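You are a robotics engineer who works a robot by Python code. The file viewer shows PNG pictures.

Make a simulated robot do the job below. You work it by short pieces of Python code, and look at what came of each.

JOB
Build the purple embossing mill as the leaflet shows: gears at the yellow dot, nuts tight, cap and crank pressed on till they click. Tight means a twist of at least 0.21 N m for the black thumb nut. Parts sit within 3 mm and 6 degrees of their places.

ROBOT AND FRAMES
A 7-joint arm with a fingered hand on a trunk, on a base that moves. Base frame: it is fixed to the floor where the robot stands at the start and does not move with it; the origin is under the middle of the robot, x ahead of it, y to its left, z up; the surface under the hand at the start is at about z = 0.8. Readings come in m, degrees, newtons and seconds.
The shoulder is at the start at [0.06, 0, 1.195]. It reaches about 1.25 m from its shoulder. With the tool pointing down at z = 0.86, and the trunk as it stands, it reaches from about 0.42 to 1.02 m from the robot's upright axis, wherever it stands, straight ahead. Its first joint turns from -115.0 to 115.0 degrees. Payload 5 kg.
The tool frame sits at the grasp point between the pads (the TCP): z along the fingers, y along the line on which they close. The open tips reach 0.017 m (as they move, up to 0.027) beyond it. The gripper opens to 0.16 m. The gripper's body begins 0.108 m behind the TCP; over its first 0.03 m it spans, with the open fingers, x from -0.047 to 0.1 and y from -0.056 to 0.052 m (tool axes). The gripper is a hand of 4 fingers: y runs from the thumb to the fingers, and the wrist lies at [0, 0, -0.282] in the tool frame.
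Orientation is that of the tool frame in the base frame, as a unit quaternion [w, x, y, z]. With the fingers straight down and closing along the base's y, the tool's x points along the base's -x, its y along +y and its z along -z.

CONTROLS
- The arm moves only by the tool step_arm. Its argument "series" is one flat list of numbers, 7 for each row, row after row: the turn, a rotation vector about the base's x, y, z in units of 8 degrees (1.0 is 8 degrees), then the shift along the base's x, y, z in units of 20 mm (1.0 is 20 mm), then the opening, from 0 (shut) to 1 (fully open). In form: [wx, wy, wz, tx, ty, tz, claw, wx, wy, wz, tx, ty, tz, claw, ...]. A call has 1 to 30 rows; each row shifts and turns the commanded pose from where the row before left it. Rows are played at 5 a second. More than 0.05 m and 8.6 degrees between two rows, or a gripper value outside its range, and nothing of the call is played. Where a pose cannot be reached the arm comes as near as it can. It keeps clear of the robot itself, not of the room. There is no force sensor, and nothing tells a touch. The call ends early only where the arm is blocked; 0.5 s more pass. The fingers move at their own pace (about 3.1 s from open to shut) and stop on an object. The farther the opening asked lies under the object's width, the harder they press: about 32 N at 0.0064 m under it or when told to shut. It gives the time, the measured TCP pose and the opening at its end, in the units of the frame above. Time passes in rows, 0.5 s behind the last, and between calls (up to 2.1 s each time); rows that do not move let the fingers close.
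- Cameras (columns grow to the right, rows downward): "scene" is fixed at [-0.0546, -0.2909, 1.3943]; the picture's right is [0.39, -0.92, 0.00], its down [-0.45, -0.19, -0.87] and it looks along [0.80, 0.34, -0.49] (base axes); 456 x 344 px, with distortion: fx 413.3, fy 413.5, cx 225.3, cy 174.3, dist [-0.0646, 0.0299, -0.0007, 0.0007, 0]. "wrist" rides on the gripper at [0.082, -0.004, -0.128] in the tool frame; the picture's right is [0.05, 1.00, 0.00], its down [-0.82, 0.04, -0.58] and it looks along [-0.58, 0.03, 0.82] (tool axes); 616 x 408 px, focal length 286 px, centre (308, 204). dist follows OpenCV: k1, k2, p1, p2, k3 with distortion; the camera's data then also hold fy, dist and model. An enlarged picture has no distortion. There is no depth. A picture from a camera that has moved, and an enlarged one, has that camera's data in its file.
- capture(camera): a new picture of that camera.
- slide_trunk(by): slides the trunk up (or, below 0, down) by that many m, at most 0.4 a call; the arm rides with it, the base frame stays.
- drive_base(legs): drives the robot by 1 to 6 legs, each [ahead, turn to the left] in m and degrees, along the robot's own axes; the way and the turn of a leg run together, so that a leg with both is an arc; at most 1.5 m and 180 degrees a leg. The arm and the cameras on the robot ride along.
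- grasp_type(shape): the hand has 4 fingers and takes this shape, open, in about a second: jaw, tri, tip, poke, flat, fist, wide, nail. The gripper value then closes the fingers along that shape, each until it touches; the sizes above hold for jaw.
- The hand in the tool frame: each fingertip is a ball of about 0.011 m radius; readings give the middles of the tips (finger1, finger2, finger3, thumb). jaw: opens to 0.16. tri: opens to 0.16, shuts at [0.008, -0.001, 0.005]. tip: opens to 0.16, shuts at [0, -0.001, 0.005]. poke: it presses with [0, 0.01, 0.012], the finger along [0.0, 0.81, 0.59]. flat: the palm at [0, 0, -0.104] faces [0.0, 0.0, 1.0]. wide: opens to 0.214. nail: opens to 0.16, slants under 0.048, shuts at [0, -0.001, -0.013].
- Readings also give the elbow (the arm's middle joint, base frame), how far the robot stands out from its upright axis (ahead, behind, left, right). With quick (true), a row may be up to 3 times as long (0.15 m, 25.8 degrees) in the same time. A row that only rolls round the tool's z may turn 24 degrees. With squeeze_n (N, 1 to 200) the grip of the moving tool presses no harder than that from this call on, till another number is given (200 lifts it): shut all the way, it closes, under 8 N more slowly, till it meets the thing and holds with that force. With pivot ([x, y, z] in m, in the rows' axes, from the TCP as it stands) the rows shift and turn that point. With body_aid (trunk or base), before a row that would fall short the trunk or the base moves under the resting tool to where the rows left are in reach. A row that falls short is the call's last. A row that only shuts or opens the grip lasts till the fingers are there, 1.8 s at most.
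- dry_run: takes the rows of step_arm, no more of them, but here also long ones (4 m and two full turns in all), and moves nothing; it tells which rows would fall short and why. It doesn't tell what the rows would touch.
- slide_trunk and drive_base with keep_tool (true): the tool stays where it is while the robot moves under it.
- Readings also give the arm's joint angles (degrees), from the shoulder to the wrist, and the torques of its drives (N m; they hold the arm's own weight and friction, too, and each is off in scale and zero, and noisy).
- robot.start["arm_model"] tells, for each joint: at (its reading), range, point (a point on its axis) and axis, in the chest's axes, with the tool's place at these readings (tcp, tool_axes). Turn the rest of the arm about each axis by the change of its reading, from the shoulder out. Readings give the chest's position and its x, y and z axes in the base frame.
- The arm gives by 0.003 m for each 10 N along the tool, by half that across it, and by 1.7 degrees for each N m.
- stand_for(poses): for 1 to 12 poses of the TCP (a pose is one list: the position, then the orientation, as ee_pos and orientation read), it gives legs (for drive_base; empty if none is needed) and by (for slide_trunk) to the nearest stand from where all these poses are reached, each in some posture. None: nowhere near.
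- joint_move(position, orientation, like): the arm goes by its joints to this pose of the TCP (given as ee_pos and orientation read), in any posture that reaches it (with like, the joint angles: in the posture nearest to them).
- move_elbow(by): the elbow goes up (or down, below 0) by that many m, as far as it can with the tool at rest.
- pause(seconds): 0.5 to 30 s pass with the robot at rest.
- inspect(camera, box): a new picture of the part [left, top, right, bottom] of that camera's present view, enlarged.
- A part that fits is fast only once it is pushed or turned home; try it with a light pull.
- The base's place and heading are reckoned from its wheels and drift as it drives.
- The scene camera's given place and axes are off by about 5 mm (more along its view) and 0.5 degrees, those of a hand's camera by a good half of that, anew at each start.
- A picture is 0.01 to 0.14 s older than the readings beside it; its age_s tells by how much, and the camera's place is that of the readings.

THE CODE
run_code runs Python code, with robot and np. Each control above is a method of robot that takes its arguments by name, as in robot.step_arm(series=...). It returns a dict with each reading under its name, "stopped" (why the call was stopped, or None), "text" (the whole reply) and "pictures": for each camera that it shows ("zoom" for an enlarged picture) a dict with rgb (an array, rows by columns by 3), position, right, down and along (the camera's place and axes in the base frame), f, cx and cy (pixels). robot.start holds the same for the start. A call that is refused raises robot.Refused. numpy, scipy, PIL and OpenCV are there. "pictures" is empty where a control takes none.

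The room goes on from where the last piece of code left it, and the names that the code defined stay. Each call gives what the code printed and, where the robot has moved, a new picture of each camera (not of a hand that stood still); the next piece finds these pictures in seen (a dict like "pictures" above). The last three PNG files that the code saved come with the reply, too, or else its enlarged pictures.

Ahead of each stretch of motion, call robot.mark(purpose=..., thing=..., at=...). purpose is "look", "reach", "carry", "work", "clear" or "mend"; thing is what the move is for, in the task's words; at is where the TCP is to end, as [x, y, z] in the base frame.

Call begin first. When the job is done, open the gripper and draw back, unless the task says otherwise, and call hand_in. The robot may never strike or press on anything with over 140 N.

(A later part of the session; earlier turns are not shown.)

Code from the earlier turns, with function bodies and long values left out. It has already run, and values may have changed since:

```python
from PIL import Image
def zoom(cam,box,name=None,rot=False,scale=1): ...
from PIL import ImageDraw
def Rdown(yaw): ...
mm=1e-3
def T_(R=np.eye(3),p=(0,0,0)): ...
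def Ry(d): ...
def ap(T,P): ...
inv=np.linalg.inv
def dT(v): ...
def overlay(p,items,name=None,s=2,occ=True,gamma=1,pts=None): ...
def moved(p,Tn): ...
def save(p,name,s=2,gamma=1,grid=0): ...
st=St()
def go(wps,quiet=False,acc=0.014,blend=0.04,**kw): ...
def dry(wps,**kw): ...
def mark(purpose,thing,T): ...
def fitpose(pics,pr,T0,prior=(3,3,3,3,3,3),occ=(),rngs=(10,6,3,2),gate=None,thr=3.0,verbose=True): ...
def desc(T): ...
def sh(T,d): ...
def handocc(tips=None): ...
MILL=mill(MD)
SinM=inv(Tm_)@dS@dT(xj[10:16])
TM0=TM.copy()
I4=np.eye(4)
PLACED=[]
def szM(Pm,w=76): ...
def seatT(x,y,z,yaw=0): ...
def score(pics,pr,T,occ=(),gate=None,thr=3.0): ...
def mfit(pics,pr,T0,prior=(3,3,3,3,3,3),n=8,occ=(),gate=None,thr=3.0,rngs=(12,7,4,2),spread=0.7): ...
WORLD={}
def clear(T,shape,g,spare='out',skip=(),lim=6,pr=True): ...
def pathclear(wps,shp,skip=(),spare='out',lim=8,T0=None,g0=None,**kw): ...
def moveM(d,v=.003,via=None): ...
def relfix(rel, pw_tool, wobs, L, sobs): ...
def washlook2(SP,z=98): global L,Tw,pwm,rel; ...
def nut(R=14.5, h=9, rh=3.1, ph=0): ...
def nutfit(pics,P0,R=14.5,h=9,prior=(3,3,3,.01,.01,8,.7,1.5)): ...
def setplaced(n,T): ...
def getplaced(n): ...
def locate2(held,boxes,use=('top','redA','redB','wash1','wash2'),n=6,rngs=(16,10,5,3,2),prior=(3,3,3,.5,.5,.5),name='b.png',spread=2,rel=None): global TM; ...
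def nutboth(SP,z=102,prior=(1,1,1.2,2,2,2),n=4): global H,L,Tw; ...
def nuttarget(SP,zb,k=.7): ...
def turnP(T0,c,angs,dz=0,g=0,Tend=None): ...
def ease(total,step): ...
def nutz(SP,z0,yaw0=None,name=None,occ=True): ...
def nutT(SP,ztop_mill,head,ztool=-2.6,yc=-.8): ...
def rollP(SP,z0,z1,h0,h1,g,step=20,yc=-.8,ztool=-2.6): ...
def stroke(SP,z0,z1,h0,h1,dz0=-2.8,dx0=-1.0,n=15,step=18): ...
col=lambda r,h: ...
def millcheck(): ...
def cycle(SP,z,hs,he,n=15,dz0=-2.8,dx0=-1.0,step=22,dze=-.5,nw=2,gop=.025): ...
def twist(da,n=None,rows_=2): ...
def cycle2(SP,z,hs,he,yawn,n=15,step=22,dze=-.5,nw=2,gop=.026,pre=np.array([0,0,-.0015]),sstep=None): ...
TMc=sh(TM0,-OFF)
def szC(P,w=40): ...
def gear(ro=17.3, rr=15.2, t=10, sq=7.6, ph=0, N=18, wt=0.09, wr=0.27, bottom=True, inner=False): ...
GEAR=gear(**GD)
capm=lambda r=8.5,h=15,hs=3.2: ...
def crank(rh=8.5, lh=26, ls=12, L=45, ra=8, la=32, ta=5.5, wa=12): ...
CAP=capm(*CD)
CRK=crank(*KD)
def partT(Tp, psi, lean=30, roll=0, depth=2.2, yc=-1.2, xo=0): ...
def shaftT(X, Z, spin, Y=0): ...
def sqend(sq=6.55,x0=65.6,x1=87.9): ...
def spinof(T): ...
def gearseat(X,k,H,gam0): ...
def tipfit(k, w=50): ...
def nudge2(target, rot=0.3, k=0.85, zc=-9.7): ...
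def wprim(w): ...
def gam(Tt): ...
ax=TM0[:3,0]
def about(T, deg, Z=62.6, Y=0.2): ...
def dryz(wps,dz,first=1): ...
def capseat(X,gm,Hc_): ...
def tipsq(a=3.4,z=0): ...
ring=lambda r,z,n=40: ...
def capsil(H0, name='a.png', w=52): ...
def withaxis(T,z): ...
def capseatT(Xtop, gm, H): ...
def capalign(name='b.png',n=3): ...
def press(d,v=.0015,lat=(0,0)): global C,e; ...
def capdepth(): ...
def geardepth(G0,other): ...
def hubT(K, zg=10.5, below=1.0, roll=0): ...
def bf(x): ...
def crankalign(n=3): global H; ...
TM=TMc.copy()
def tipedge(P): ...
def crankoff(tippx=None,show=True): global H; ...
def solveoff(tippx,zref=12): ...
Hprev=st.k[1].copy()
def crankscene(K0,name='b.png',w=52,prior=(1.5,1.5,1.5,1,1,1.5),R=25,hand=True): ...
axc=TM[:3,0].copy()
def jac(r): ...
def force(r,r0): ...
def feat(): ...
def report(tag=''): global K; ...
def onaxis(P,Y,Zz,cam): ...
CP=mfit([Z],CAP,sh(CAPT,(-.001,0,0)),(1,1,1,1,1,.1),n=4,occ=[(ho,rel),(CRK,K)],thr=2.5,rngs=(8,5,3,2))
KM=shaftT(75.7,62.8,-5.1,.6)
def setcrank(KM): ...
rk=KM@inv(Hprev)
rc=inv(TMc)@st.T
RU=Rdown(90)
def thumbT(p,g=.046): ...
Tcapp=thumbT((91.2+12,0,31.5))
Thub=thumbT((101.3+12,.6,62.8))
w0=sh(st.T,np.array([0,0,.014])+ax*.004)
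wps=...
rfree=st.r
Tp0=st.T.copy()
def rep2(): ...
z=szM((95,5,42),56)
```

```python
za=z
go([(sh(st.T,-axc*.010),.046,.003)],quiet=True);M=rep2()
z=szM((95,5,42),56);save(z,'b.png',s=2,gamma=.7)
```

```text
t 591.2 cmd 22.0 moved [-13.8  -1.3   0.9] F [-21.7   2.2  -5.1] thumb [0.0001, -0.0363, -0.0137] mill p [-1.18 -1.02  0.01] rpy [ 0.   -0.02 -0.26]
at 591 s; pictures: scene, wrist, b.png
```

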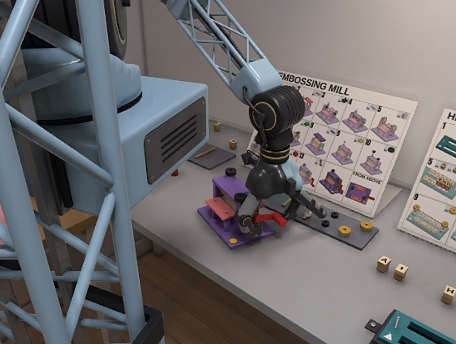

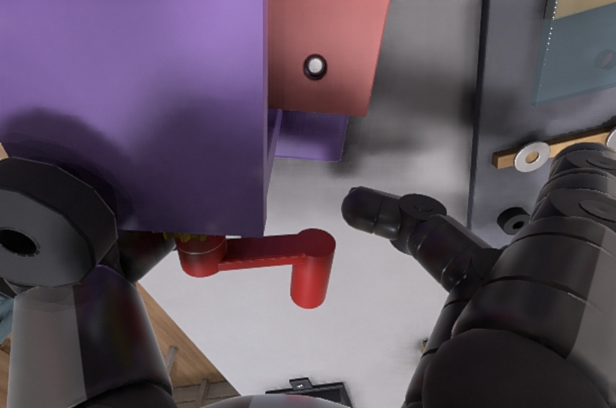

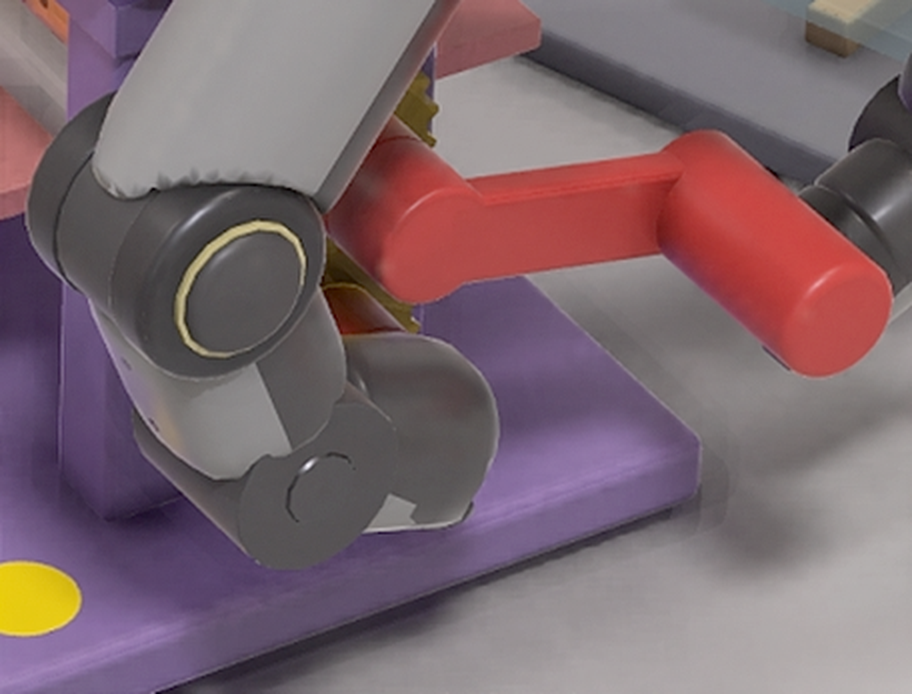

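```python
mark('reach','red crank',Thub)
w1=sh(st.T,axc*.024);w2=thumbT((119,3,45));w3=thumbT((118,2,63.3))
go([(w1,.046,.006),(w2,.046,.008),(w3,.046,.006)],blend=.005)
rfree=st.r
z=szM((70,0,42),80);save(z,'b.png',s=2,gamma=.7)
M=rep2()
```

```text
t 593.5 stop None pos [0.6617, -0.1152, 0.8612] err mm [3.4 2.1 1.5] deg [-0.56 -0.15  0.03] grip 0.0472 
 q [-27.4, 77.1, -50.6, 135.3, 111.0, 53.1, -73.5] tq [0.1, -37.07, -12.49, 1.57, 0.2, -0.49, 0.21]
t 593.5 cmd -10.0 moved [0. 0. 0.] F [0. 0. 0.] thumb [0.0001, -0.0363, -0.0137] mill p [-1.3  -1.02 -0.  ] rpy [-0.01 -0.01 -0.27]
at 593 s; pictures: scene, wrist, b.png
```

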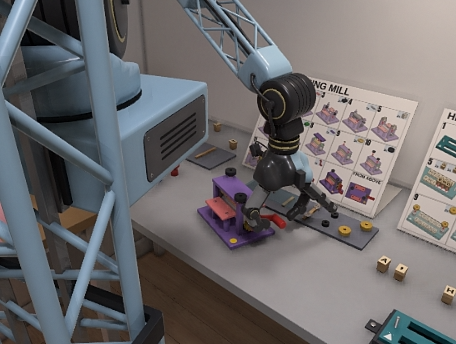

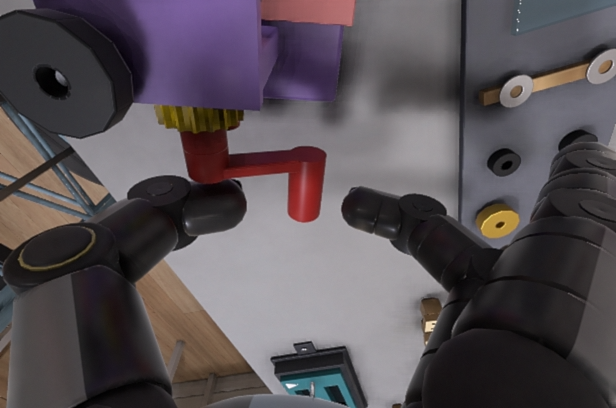

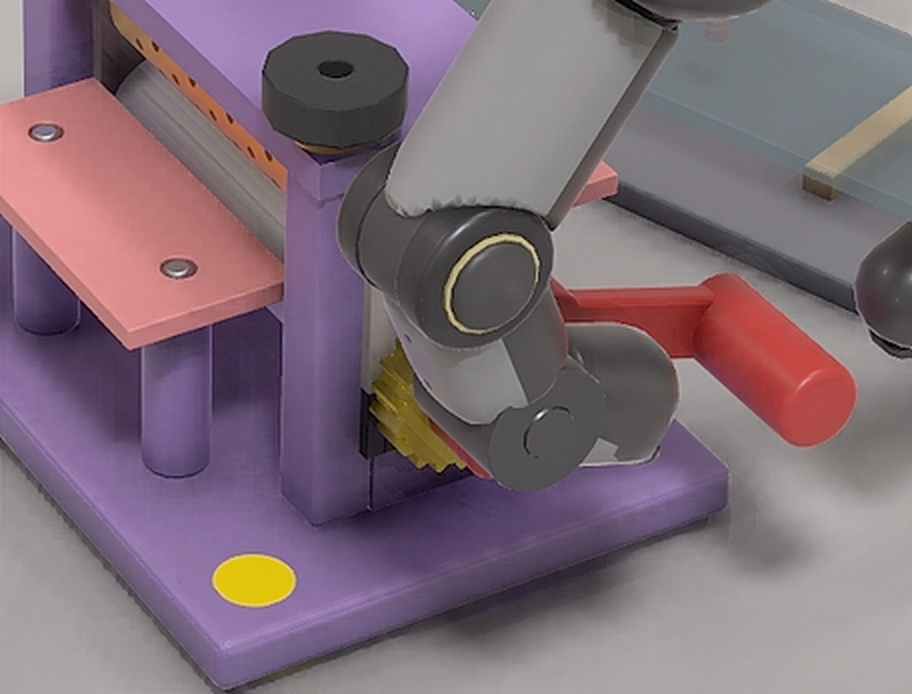

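```python
Za=zoom('wrist',[140,85,330,225]);save(Za,'a.png',s=1.7,gamma=.55)
Tp0=st.T.copy()
mark('work','red crank',sh(st.T,-axc*.008))
go([(sh(st.T,-axc*.011),.046,.003)],quiet=True);M=rep2()
Zb=zoom('wrist',[140,100,330,240]);save(Zb,'b.png',s=1.7,gamma=.55)
```

```text
t 594.5 cmd 11.0 moved [-7.5 -0.7  1. ] F [-7.2  0.3  3.4] thumb [-0.0004, -0.0354, -0.0146] mill p [-1.68 -0.9  -0.  ] rpy [-0.01 -0.02 -0.31]
at 595 s; pictures: scene, wrist, a.png, b.png
```

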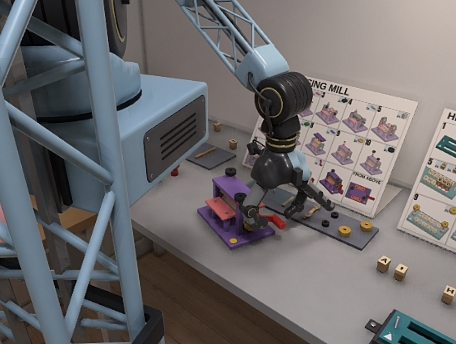

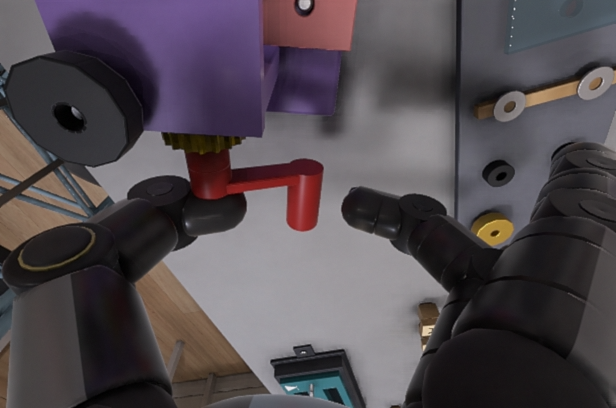

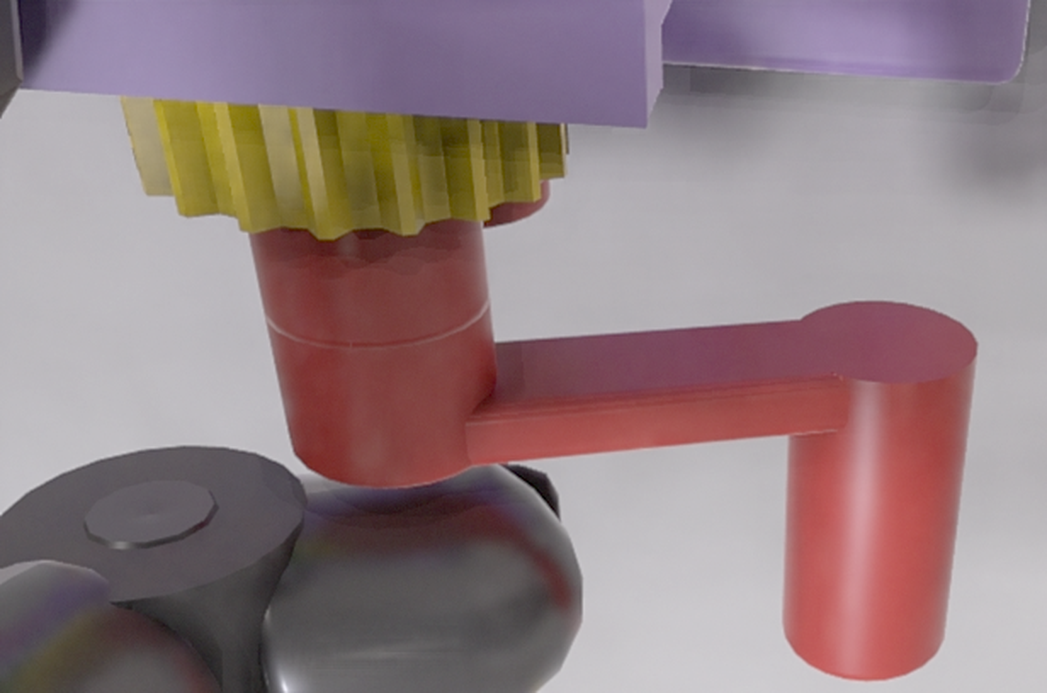

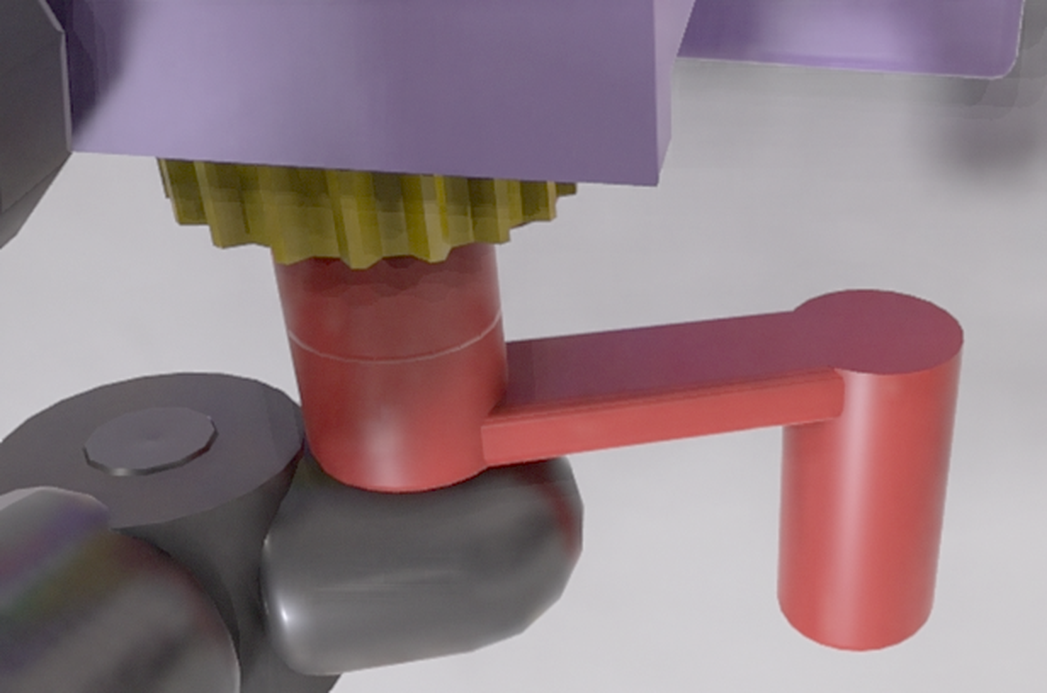

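```python
go([(sh(st.T,-axc*.005),.046,.002)],quiet=True);M=rep2()
Zc=zoom('wrist',[140,100,330,240]);save(Zc,'b.png',s=1.7,gamma=.55)
```

```text
t 595.3 cmd 16.0 moved [-10.4  -0.3   1.3] F [-14.7  -0.2   4.6] thumb [-0.0004, -0.0354, -0.0146] mill p [-1.8  -0.84  0.  ] rpy [-0.01 -0.02 -0.31]
at 595 s; pictures: scene, wrist, b.png
```

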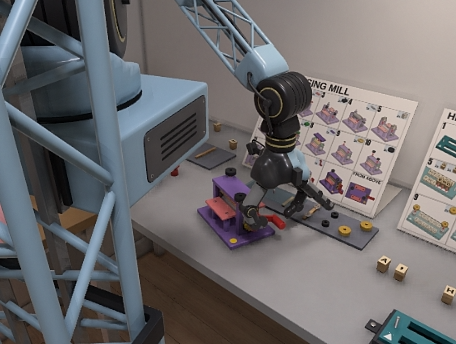

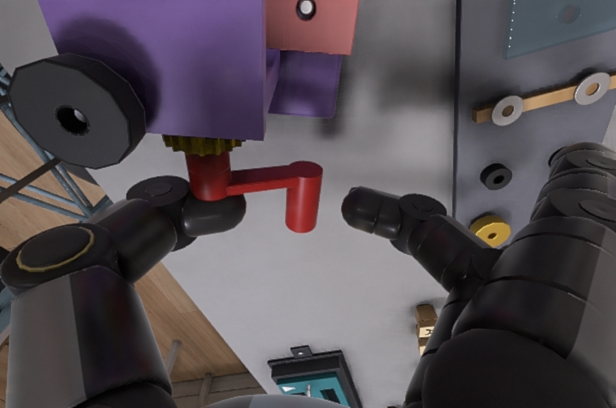

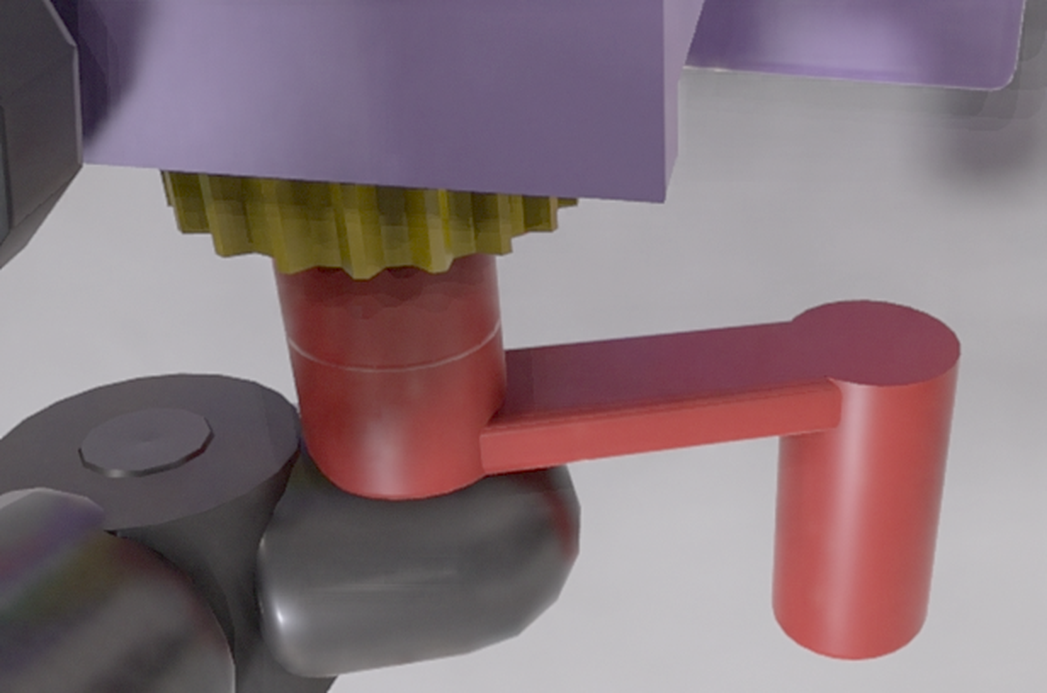

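```python
go([(sh(st.T,-axc*.0028),.046,.002)],quiet=True);M=rep2()
Zd=zoom('wrist',[140,100,330,240]);save(Zd,'b.png',s=1.7,gamma=.55)
DM=np.array([-1.9,-.55,0])*mm
K0=shaftT(75.2-1.9,62.8,-24,0)
K=crankscene(K0,name='a.png',R=25,prior=(1,1,1,1,1,6))
print(desc(K))
```

```text
t 596.0 cmd 18.8 moved [-9.3 -0.4 -0.1] F [-21.1   0.1   4.6] thumb [-0.0004, -0.0354, -0.0146] mill p [-1.87 -0.81  0.  ] rpy [-0.01 -0.02 -0.31]
 score 0.74 p [71.72  1.89 65.93] rpy [89.45 24.29 89.47]
 mouth on the shaft axis [70.07  3.01 64.57]
p [71.72  1.89 65.93] rpy [89.45 24.29 89.47]
at 596 s; pictures: scene, wrist, b.png, a.png
```

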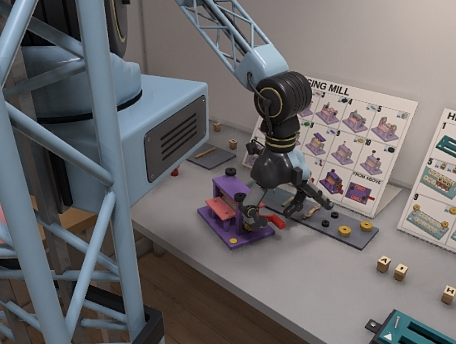

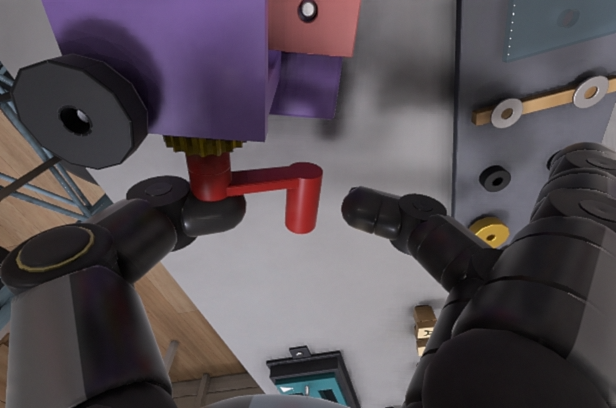

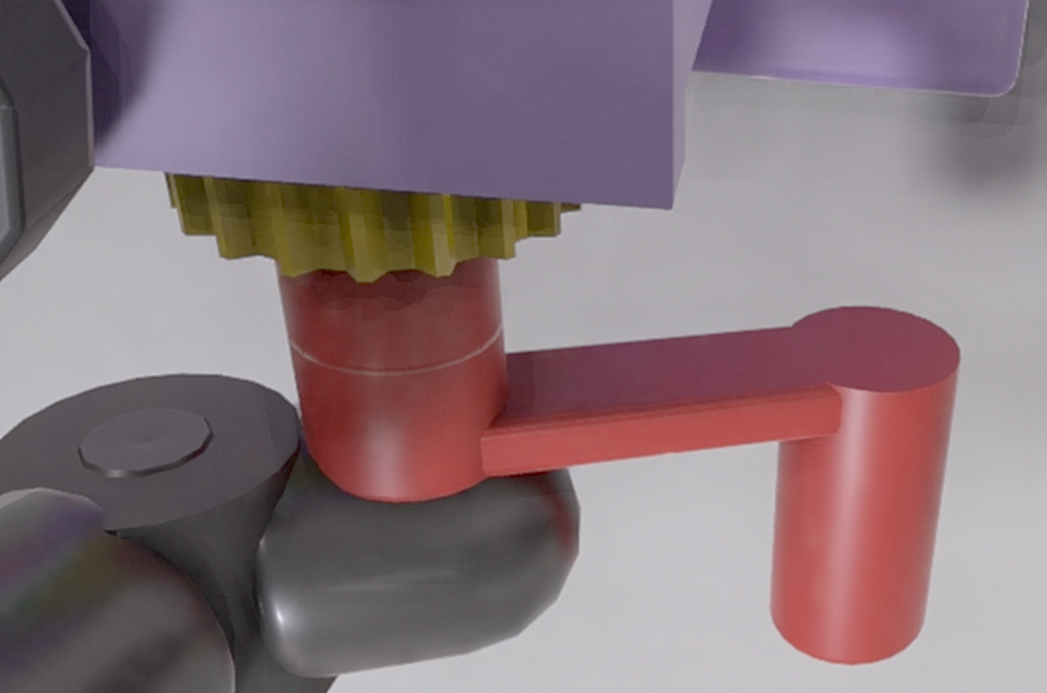

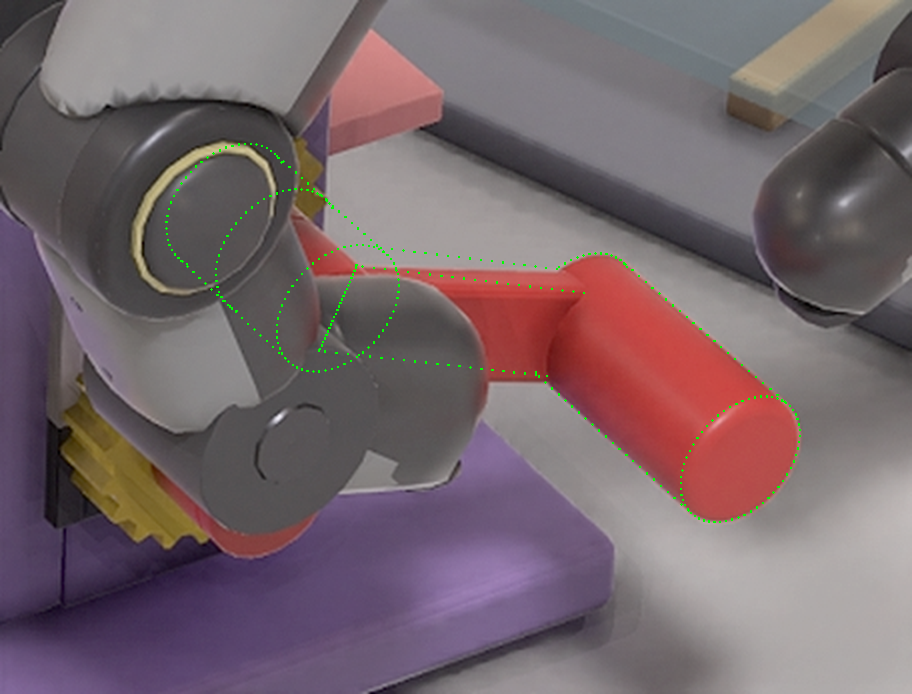

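```python
def fingT(Y,Z,X=120,lean=8):
    R=Rdown(90)@Ry(lean);b=np.array([0,33.5,-11.5])*mm
    return TMc@T_(R,np.array([X,Y,Z])*mm-R@b)
def arc(th): 
    t=np.radians(th);return fingT(44.9*np.cos(t)+20*np.sin(t),62.8-44.9*np.sin(t)+20*np.cos(t))
Tb_=sh(st.T,axc*.020)
wps=[(Tb_,.046,.007),(fingT(60,68),.046,.007)]+[(arc(t),.046,.007) for t in (30,42,54,66,78)]
pathclear(wps+[(arc(92),.046,.007)],'nail',skip=('crk2',),lim=14,blend=.004);r=dry(wps+[(arc(92),.046,.007)])
print(desc(inv(TMc)@arc(90)))
```

```text
path clearance [(-13.1, ('crk1', 'thumb')), (-13.1, ('crk3', 'thumb')), (1.6, ('yelinshaft', 'thumb')), (3.0, ('crk3', 'spare')), (8.0, ('crk3', 'finger')), (11.8, ('capin', 'thumb'))]
19 rows: every row is in reach
fingertips at the last pose, as now bent (base frame): [[0.735, -0.136, 0.838], [0.644, -0.104, 0.83], [0.699, -0.184, 0.83], [0.589, -0.062, 0.831]]
p [118.4  -13.5    6.51] rpy [180.  -8. 180.]
at 596 s; pictures: scene, wrist
```

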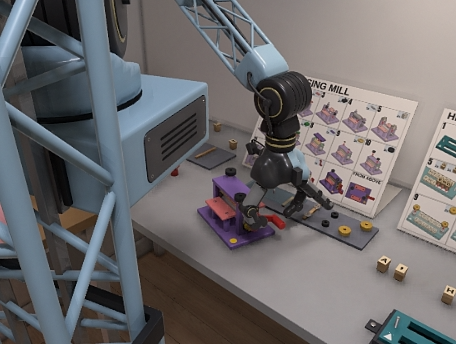

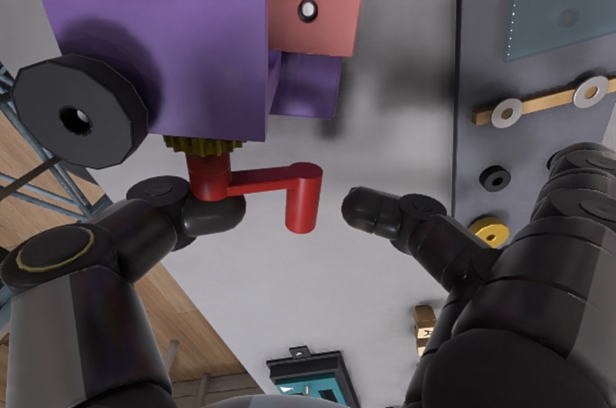

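```python
mark('work','red crank',arc(90))
go(wps,blend=.004)
print(st.r['fingertips'])
z=szM((90,0,38),70);save(z,'b.png',s=2,gamma=.7)
Za=zoom('wrist',[200,100,400,270]);save(Za,'a.png',s=1.7,gamma=.55)
```

```text
t 599.9 stop None pos [0.6277, -0.0884, 0.8234] err mm [3.4 3.3 1.9] deg [-0.79 -0.2   0.24] grip 0.0479 
 q [-22.9, 82.0, -44.6, 138.1, 123.1, 62.4, -86.0] tq [1.68, -35.27, -11.39, 3.79, 0.13, 0.02, 0.16]
[[0.03, 0.125, -0.0144], [-0.0002, 0.0348, -0.0123], [-0.03, 0.1249, -0.015], [-0.0002, -0.0353, -0.0144]]
at 600 s; pictures: scene, wrist, b.png, a.png
```

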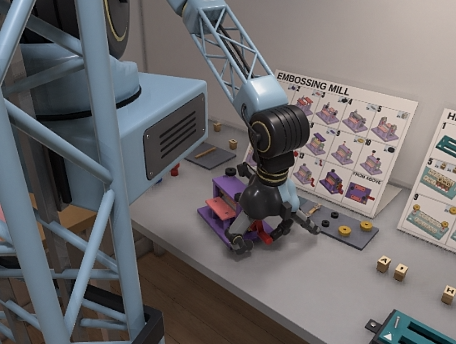

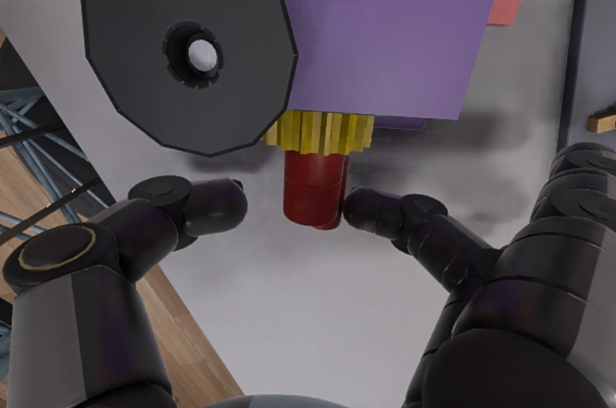

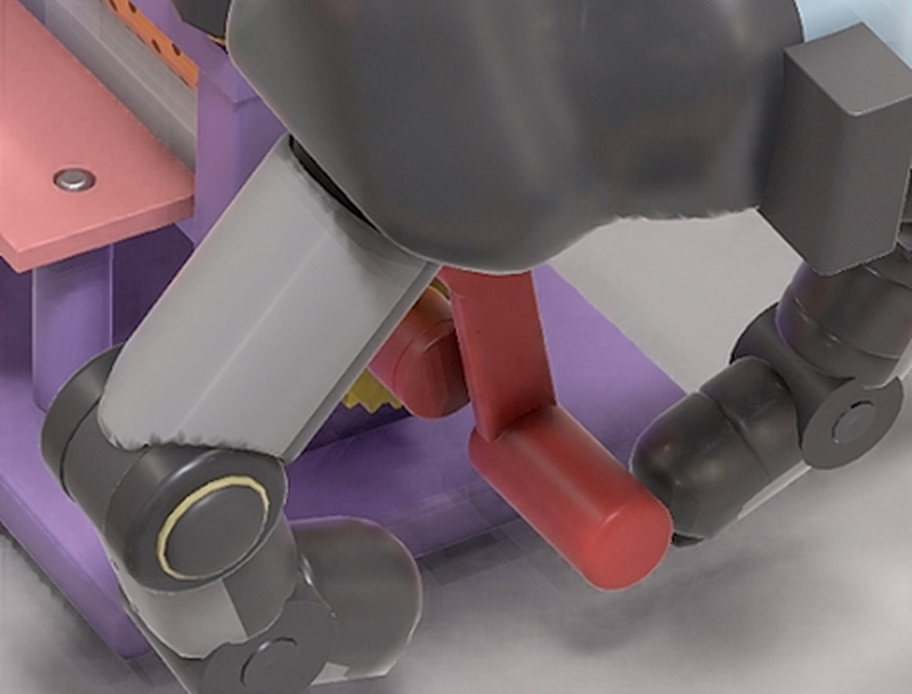

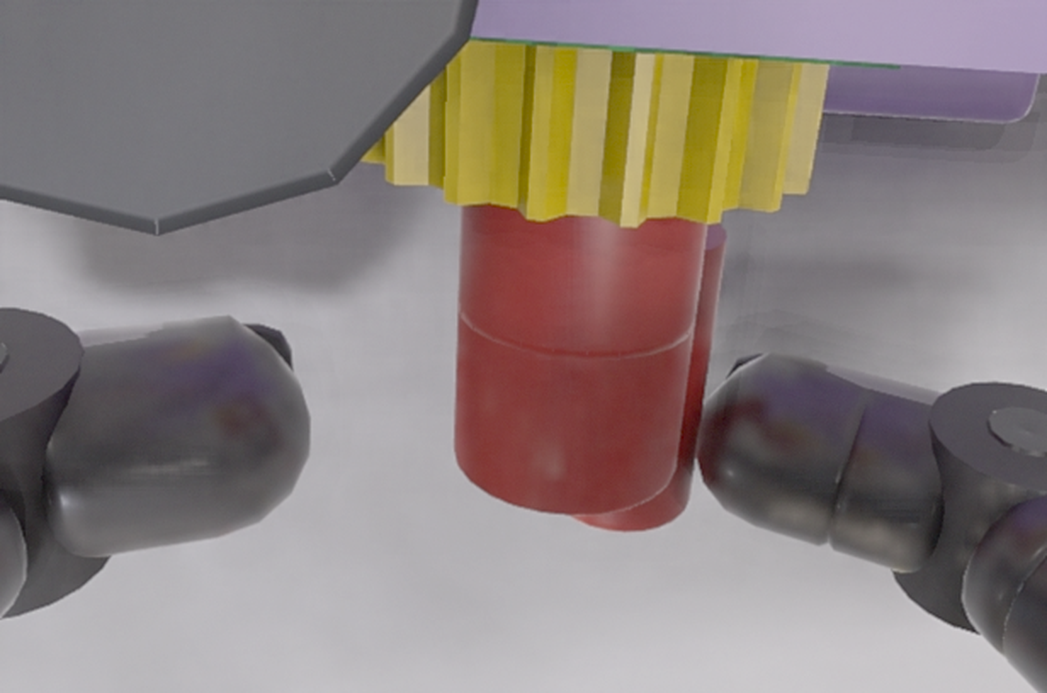

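```python
def crankspin(s0,name='a.png'):
    rel=inv(TM)@st.T;Ls=szM((100,0,35),56);oc=[(handocc(),rel)];best=None
    for ds in (-6,-3,0,3,6):
        T=fitpose([Ls],CRK,shaftT(73.4,62.85,s0+ds,0),(.15,.15,1,.2,.2,5),oc,(10,6,3,2),None,2.5,False);s=score([Ls],CRK,T,oc,None,2.5)
        if best is None or s>best[0]: best=(s,T)
    T=best[1];overlay(Ls,[(CRK,T)],name,s=2,gamma=.7);a=np.degrees(np.arctan2(T[2,0],T[1,0]));print(' crank %.2f'%best[0],(T[:3,3]*1000).round(2),'spin %.1f'%a);return a,T
a,K=crankspin(-77)
```

```text
crank 0.32 [72.58  0.03 62.89] spin -77.1
at 600 s; pictures: a.png
```

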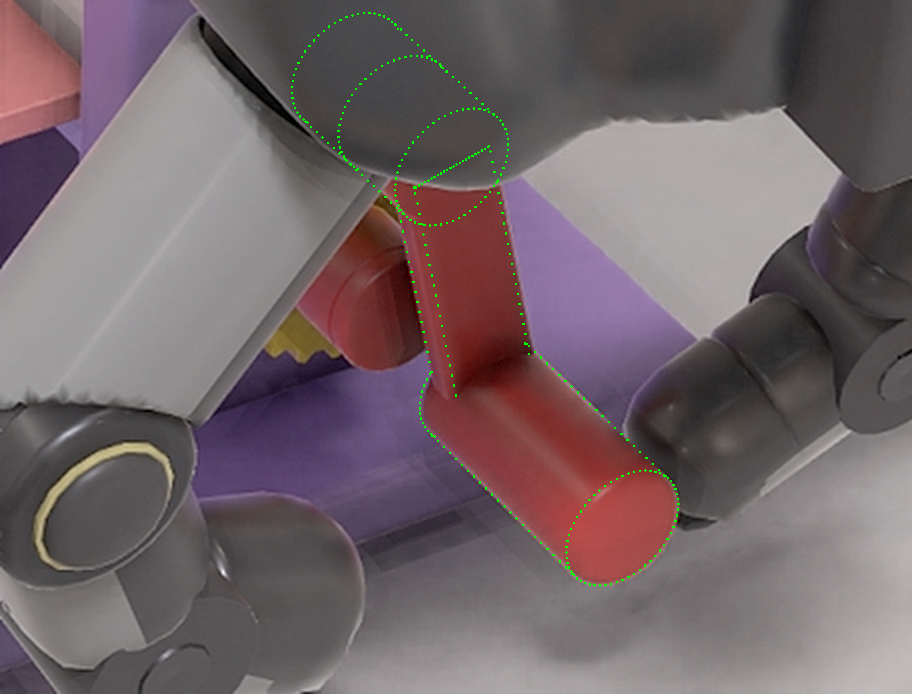

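```python
go([(arc(84.5),.046,.004),(arc(91),.046,.004)],blend=.003)
a,K=crankspin(-90)
Za=zoom('wrist',[230,90,430,260]);save(Za,'b.png',s=1.7,gamma=.55)
```

```text
t 600.9 stop None pos [0.6194, -0.0837, 0.8182] err mm [2.8 2.1 2.2] deg [-0.49 -0.3   0.25] grip 0.0479 
 q [-23.2, 82.7, -43.6, 138.7, 124.8, 62.9, -87.0] tq [0.64, -35.8, -10.84, 4.92, 0.25, 0.05, 0.04]
 crank 0.24 [72.57  0.02 62.88] spin -89.3
at 601 s; pictures: scene, wrist, a.png, b.png
```

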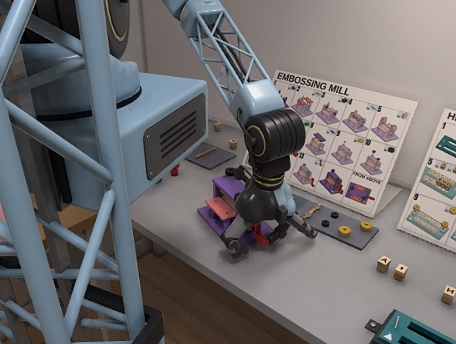

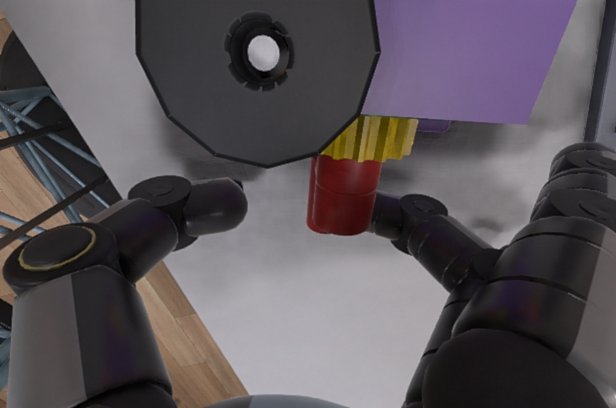

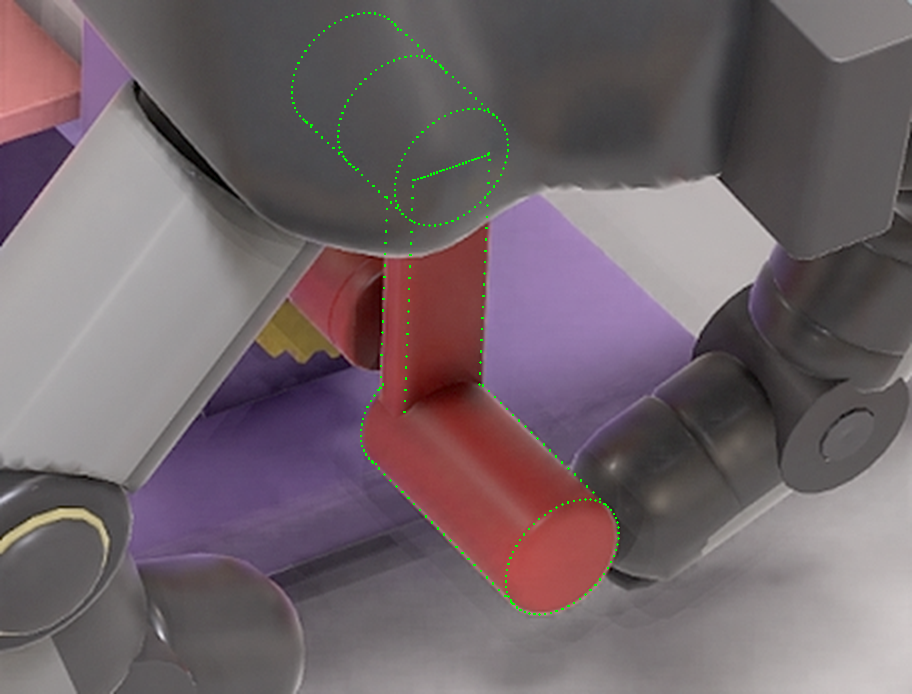

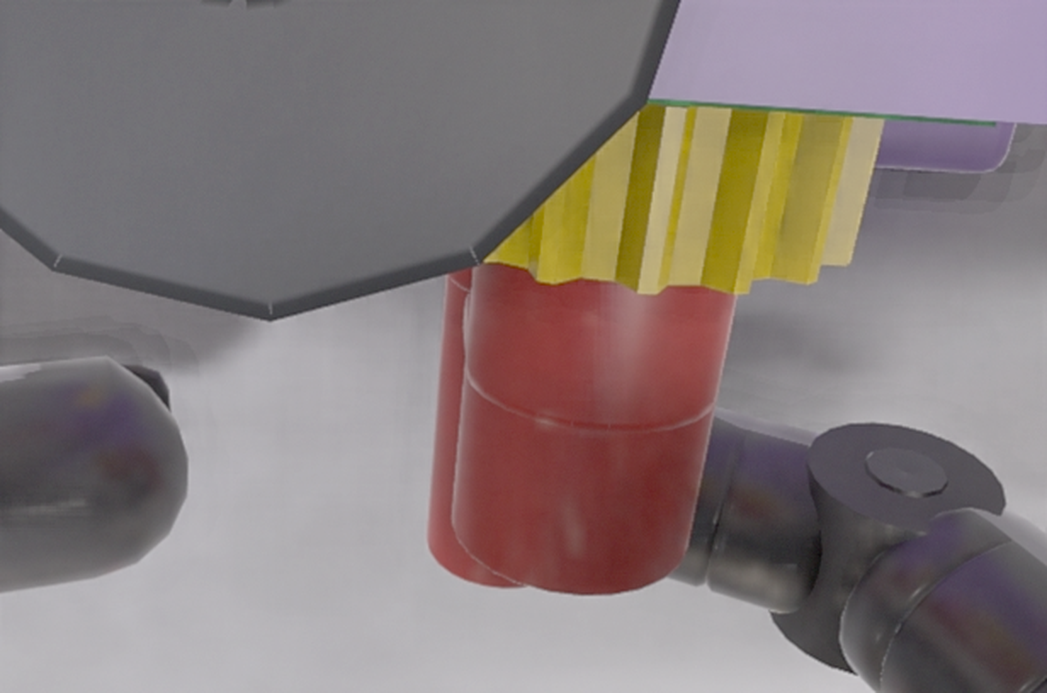

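```python
setcrank(K)
R_=st.T[:3,:3]
def atM(p): return T_(R_,ap(TMc,np.array(p)*mm))
c=(inv(TMc)@st.T)[:3,3]*1000;print(c)
wps=[(atM(c+[3,13,6]),.046,.008),(atM(c+[14,18,80]),.046,.025),(atM([150,110,190]),.10,.035)]
pathclear(wps,'nail',lim=10,blend=.01);r=dry(wps)
if r['text'].startswith('every'):
    mark('clear','red crank',wps[-1][0]);go(wps,blend=.01)
    z=szM((25,0,45),104);save(z,'a.png',s=2.4,gamma=.75)
    z=szM((85,0,48),60);save(z,'b.png',s=2.2,gamma=.7)
```

```text
[118.3995 -14.2867   6.1697]
path clearance [(0.5, ('crk2', 'finger'))]
11 rows: every row is in reach
fingertips at the last pose, as now bent (base frame): [[0.815, -0.238, 1.022], [0.725, -0.206, 1.014], [0.779, -0.285, 1.014], [0.67, -0.164, 1.015]]
t 603.5 stop None pos [0.7001, -0.1834, 1.0026] err mm [4.2 3.2 2.7] deg [-0.49 -0.3   0.25] grip 0.0855 
 q [-20.7, 66.0, -65.9, 132.9, 90.4, 63.6, -71.0] tq [1.0, -35.4, -14.2, -2.46, 0.31, -0.17, 0.01]
at 604 s; pictures: scene, wrist, a.png, b.png
```

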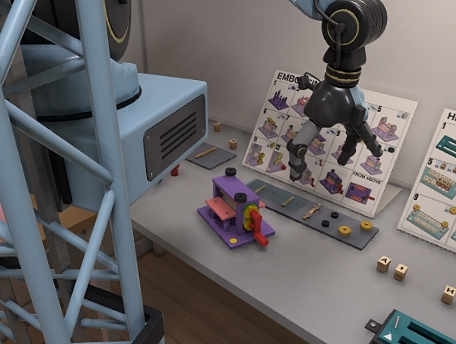

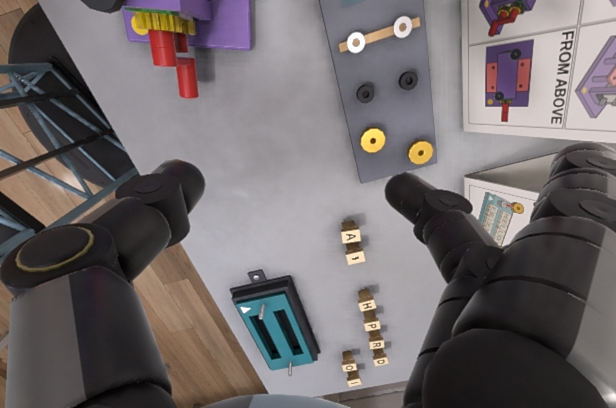

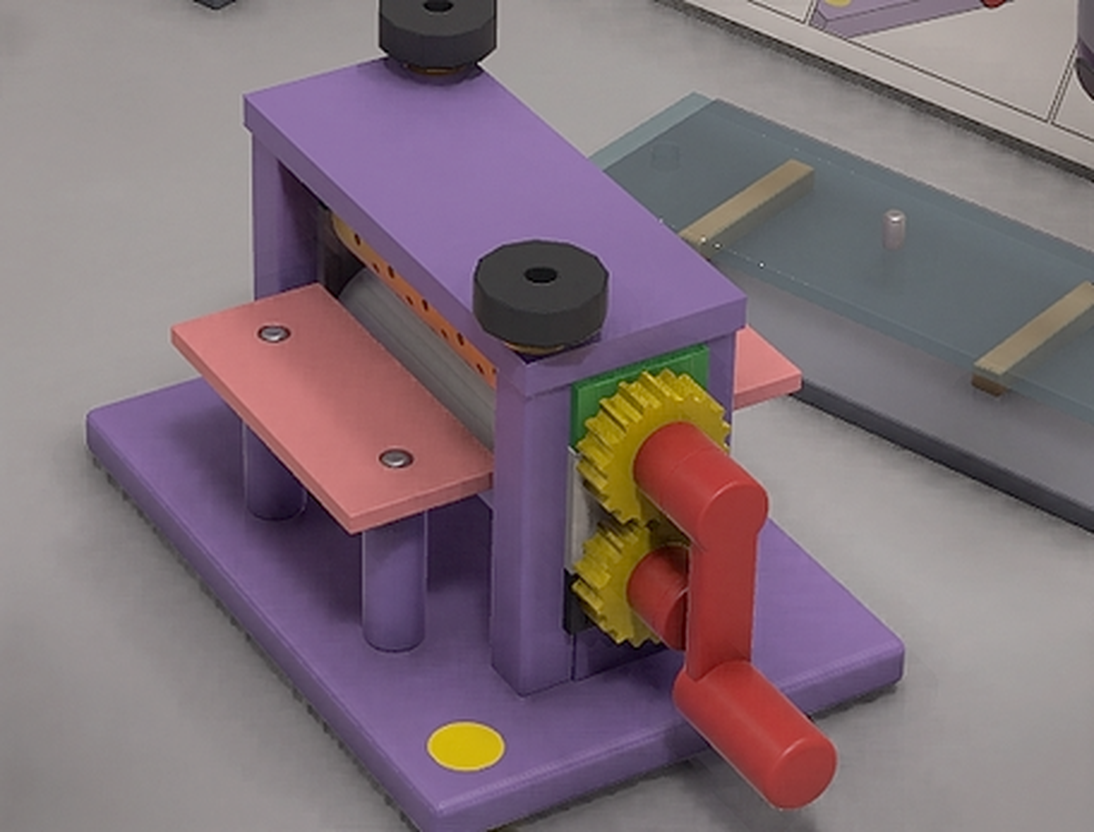

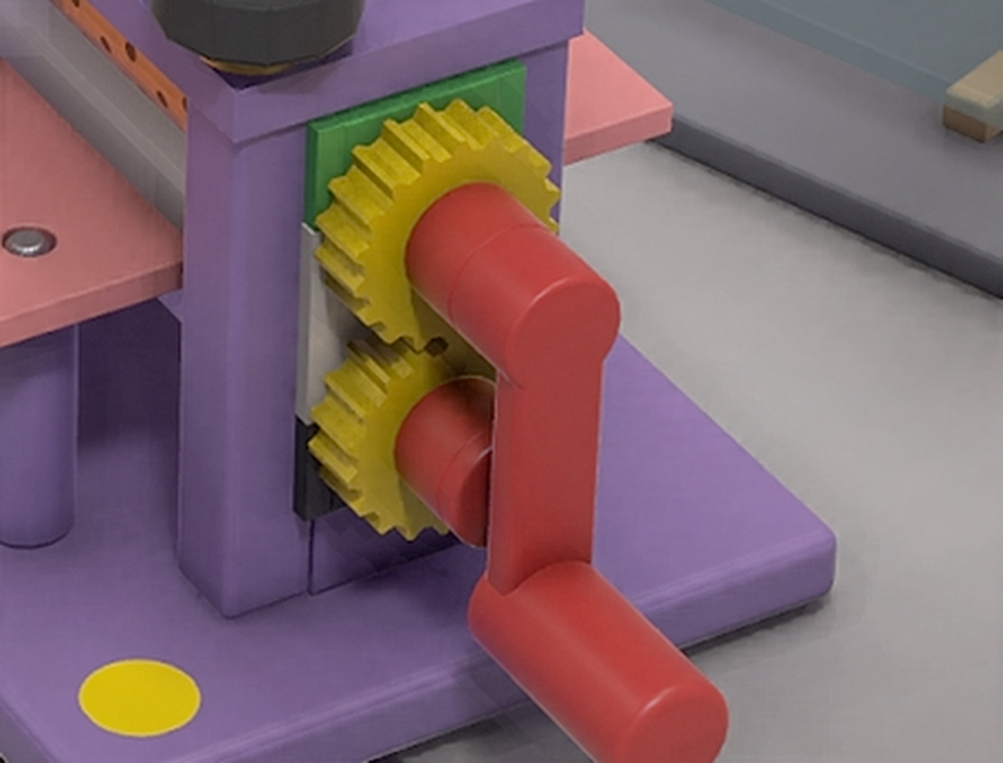

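```python
Ls=szM((25,0,45),104)
Mn=fitpose([Ls],MILL,seatT(-2,-.5,0),(2,2,.05,.05,.05,2),[(p,sh(t,(-.002,-.0005,0))) for n_,p,t in PLACED],(6,3,2),None,2.5,False);print('mill',desc(Mn))
Z=szM((85,0,45),56);Zm=moved(Z,inv(Mn)@SinM);cam=Zm['position']
Kf=mfit([Zm],CRK,shaftT(75,62.85,-89.3,.6),(1,1,1,1,1,2),n=4,thr=2.5,rngs=(8,5,3,2))
res={}
for nm,G0 in (('U',shaftT(75.3,62.4,0,.7)),('L',shaftT(75.3,31.1,0,0))):
    best=None
    for sp in range(0,20,4):
        oc=[(CRK,Kf),(CAP,shaftT(90,31.5,0,0))]
        T=fitpose([Zm],GEAR,G0@dT([0,0,0,0,0,sp]),(.7,.7,.7,.3,.3,3),oc,(6,3,2),None,2.5,False);s=score([Zm],GEAR,T,oc,None,2.5)
        if best is None or s>best[0]: best=(s,T)
    res[nm]=best[1];print(nm,'%.2f'%best[0],desc(best[1]))
CPf=mfit([Zm],CAP,shaftT(90,31.5,0,0),(1,1,1,1,1,.1),n=4,occ=[(CRK,Kf)],thr=2.5,rngs=(8,5,3,2))
print('crank mouth',onaxis(Kf[:3,3],.0006,.06285,cam).round(2),'gearU',onaxis(res['U'][:3,3],.0008,.06255,cam).round(2))
print('cap mouth',onaxis(ap(CPf,[0,0,-14.8*mm]),-.0004,.0315,cam).round(2),'gearL',onaxis(res['L'][:3,3],-.0002,.0311,cam).round(2))
overlay(Zm,[(GEAR,res['U']),(GEAR,res['L']),(CAP,CPf),(CRK,Kf)],'a.png',s=2.2,gamma=.65)
save(zoom('wrist',[110,0,260,100]),'b.png',s=1.6,gamma=.65)
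save(zoom('wrist',[455,0,616,135]),'c.png',s=1.6,gamma=.8)
```

```text
mill p [-2.25 -0.47  0.  ] rpy [ 0.   -0.01 -0.3 ]
 score 0.51 p [74.9   1.46 62.69] rpy [ 9.15 89.89  7.98]
U 0.73 p [75.16  0.65 62.63] rpy [90.06 -3.16 89.99]
L 0.66 p [75.44  0.62 31.37] rpy [90.05 -2.36 90.02]
 score 0.62 p [90.27  0.61 31.61] rpy [90.72  0.02 90.47]
crank mouth [75.5   1.06 63.19] gearU [75.01  0.75 62.51]
cap mouth [75.76  0.3  32.04] gearL [75.7   0.45 31.6 ]
at 604 s; pictures: a.png, b.png, c.png
```

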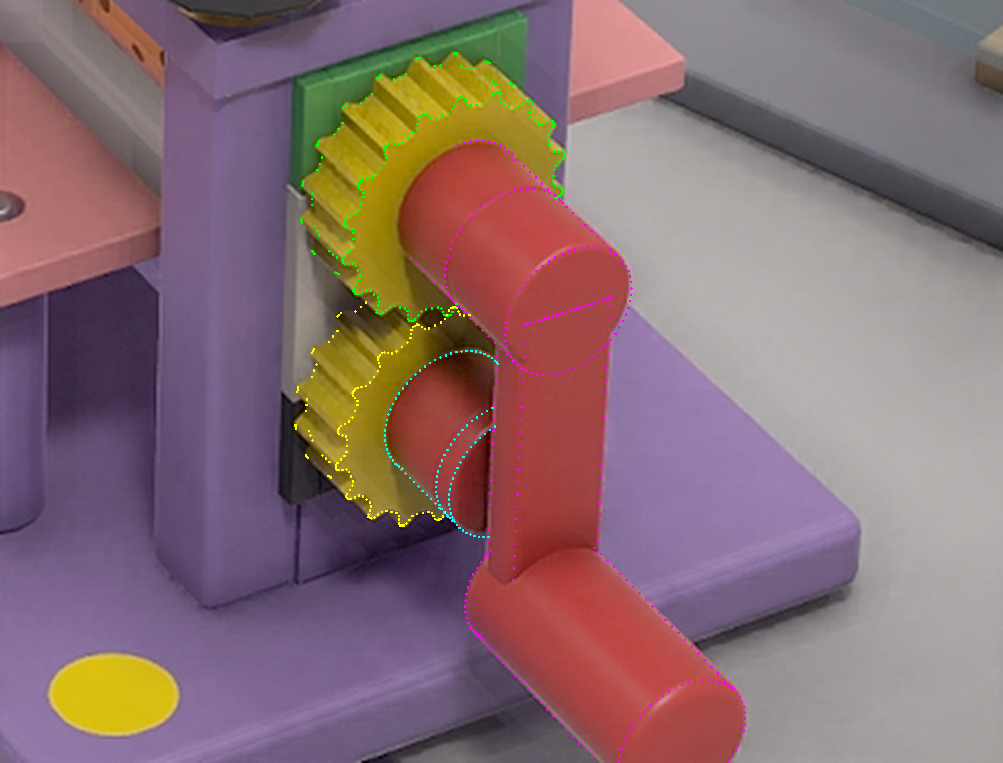

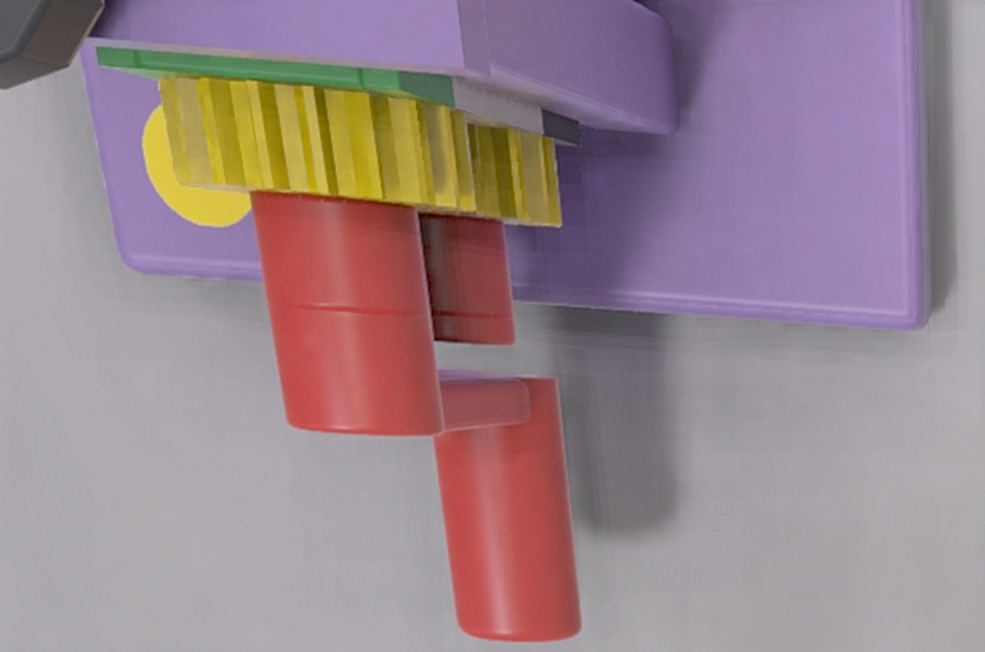

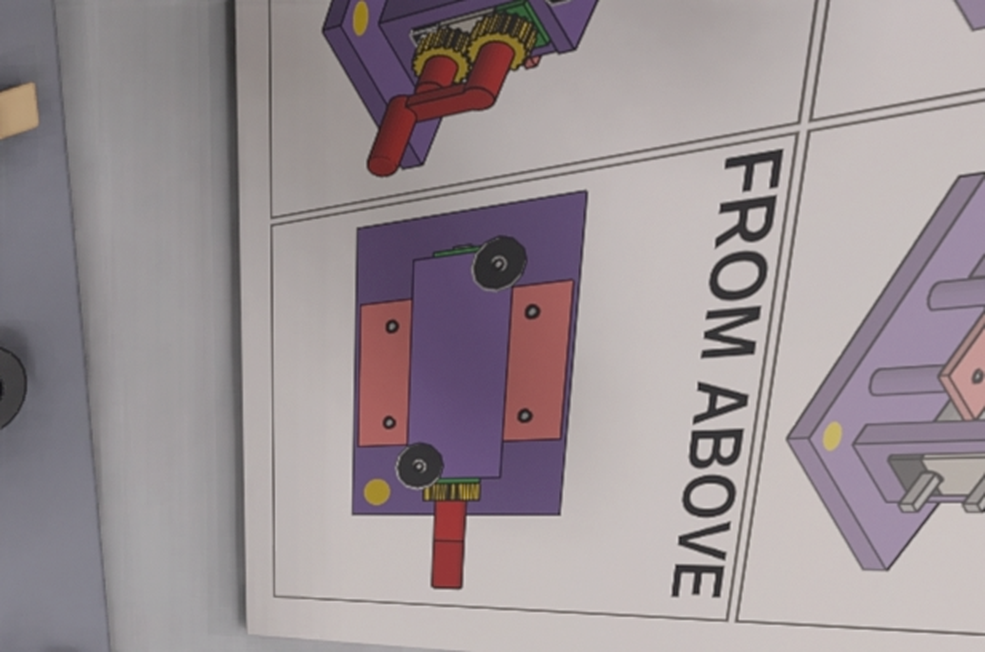

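```python
names=['Sg1','Se','Sk','Sg2','Z2','Sx','Lf','LnM','Ln2','Ls','za']
ims=[]
for n in names:
    im=Image.fromarray((255*(globals()[n]['rgb']/255.)**.7).astype(np.uint8)).resize((300,226));ImageDraw.Draw(im).text((4,4),n,fill=(0,255,0));ims.append(im)
W=Image.new('RGB',(1200,678))
for i,im in enumerate(ims): W.paste(im,(300*(i%4),226*(i//4)))
W.save('a.png')
print([k for k in dir(st) if not k.startswith('_')])
```

```text
['Ls', 'T', 'Z', 'bx', 'g', 'h', 'jS', 'jW', 'k', 'log', 'ph', 'pics', 'pw', 'r', 'rel', 'w', 'wp']
at 604 s; pictures: a.png
```

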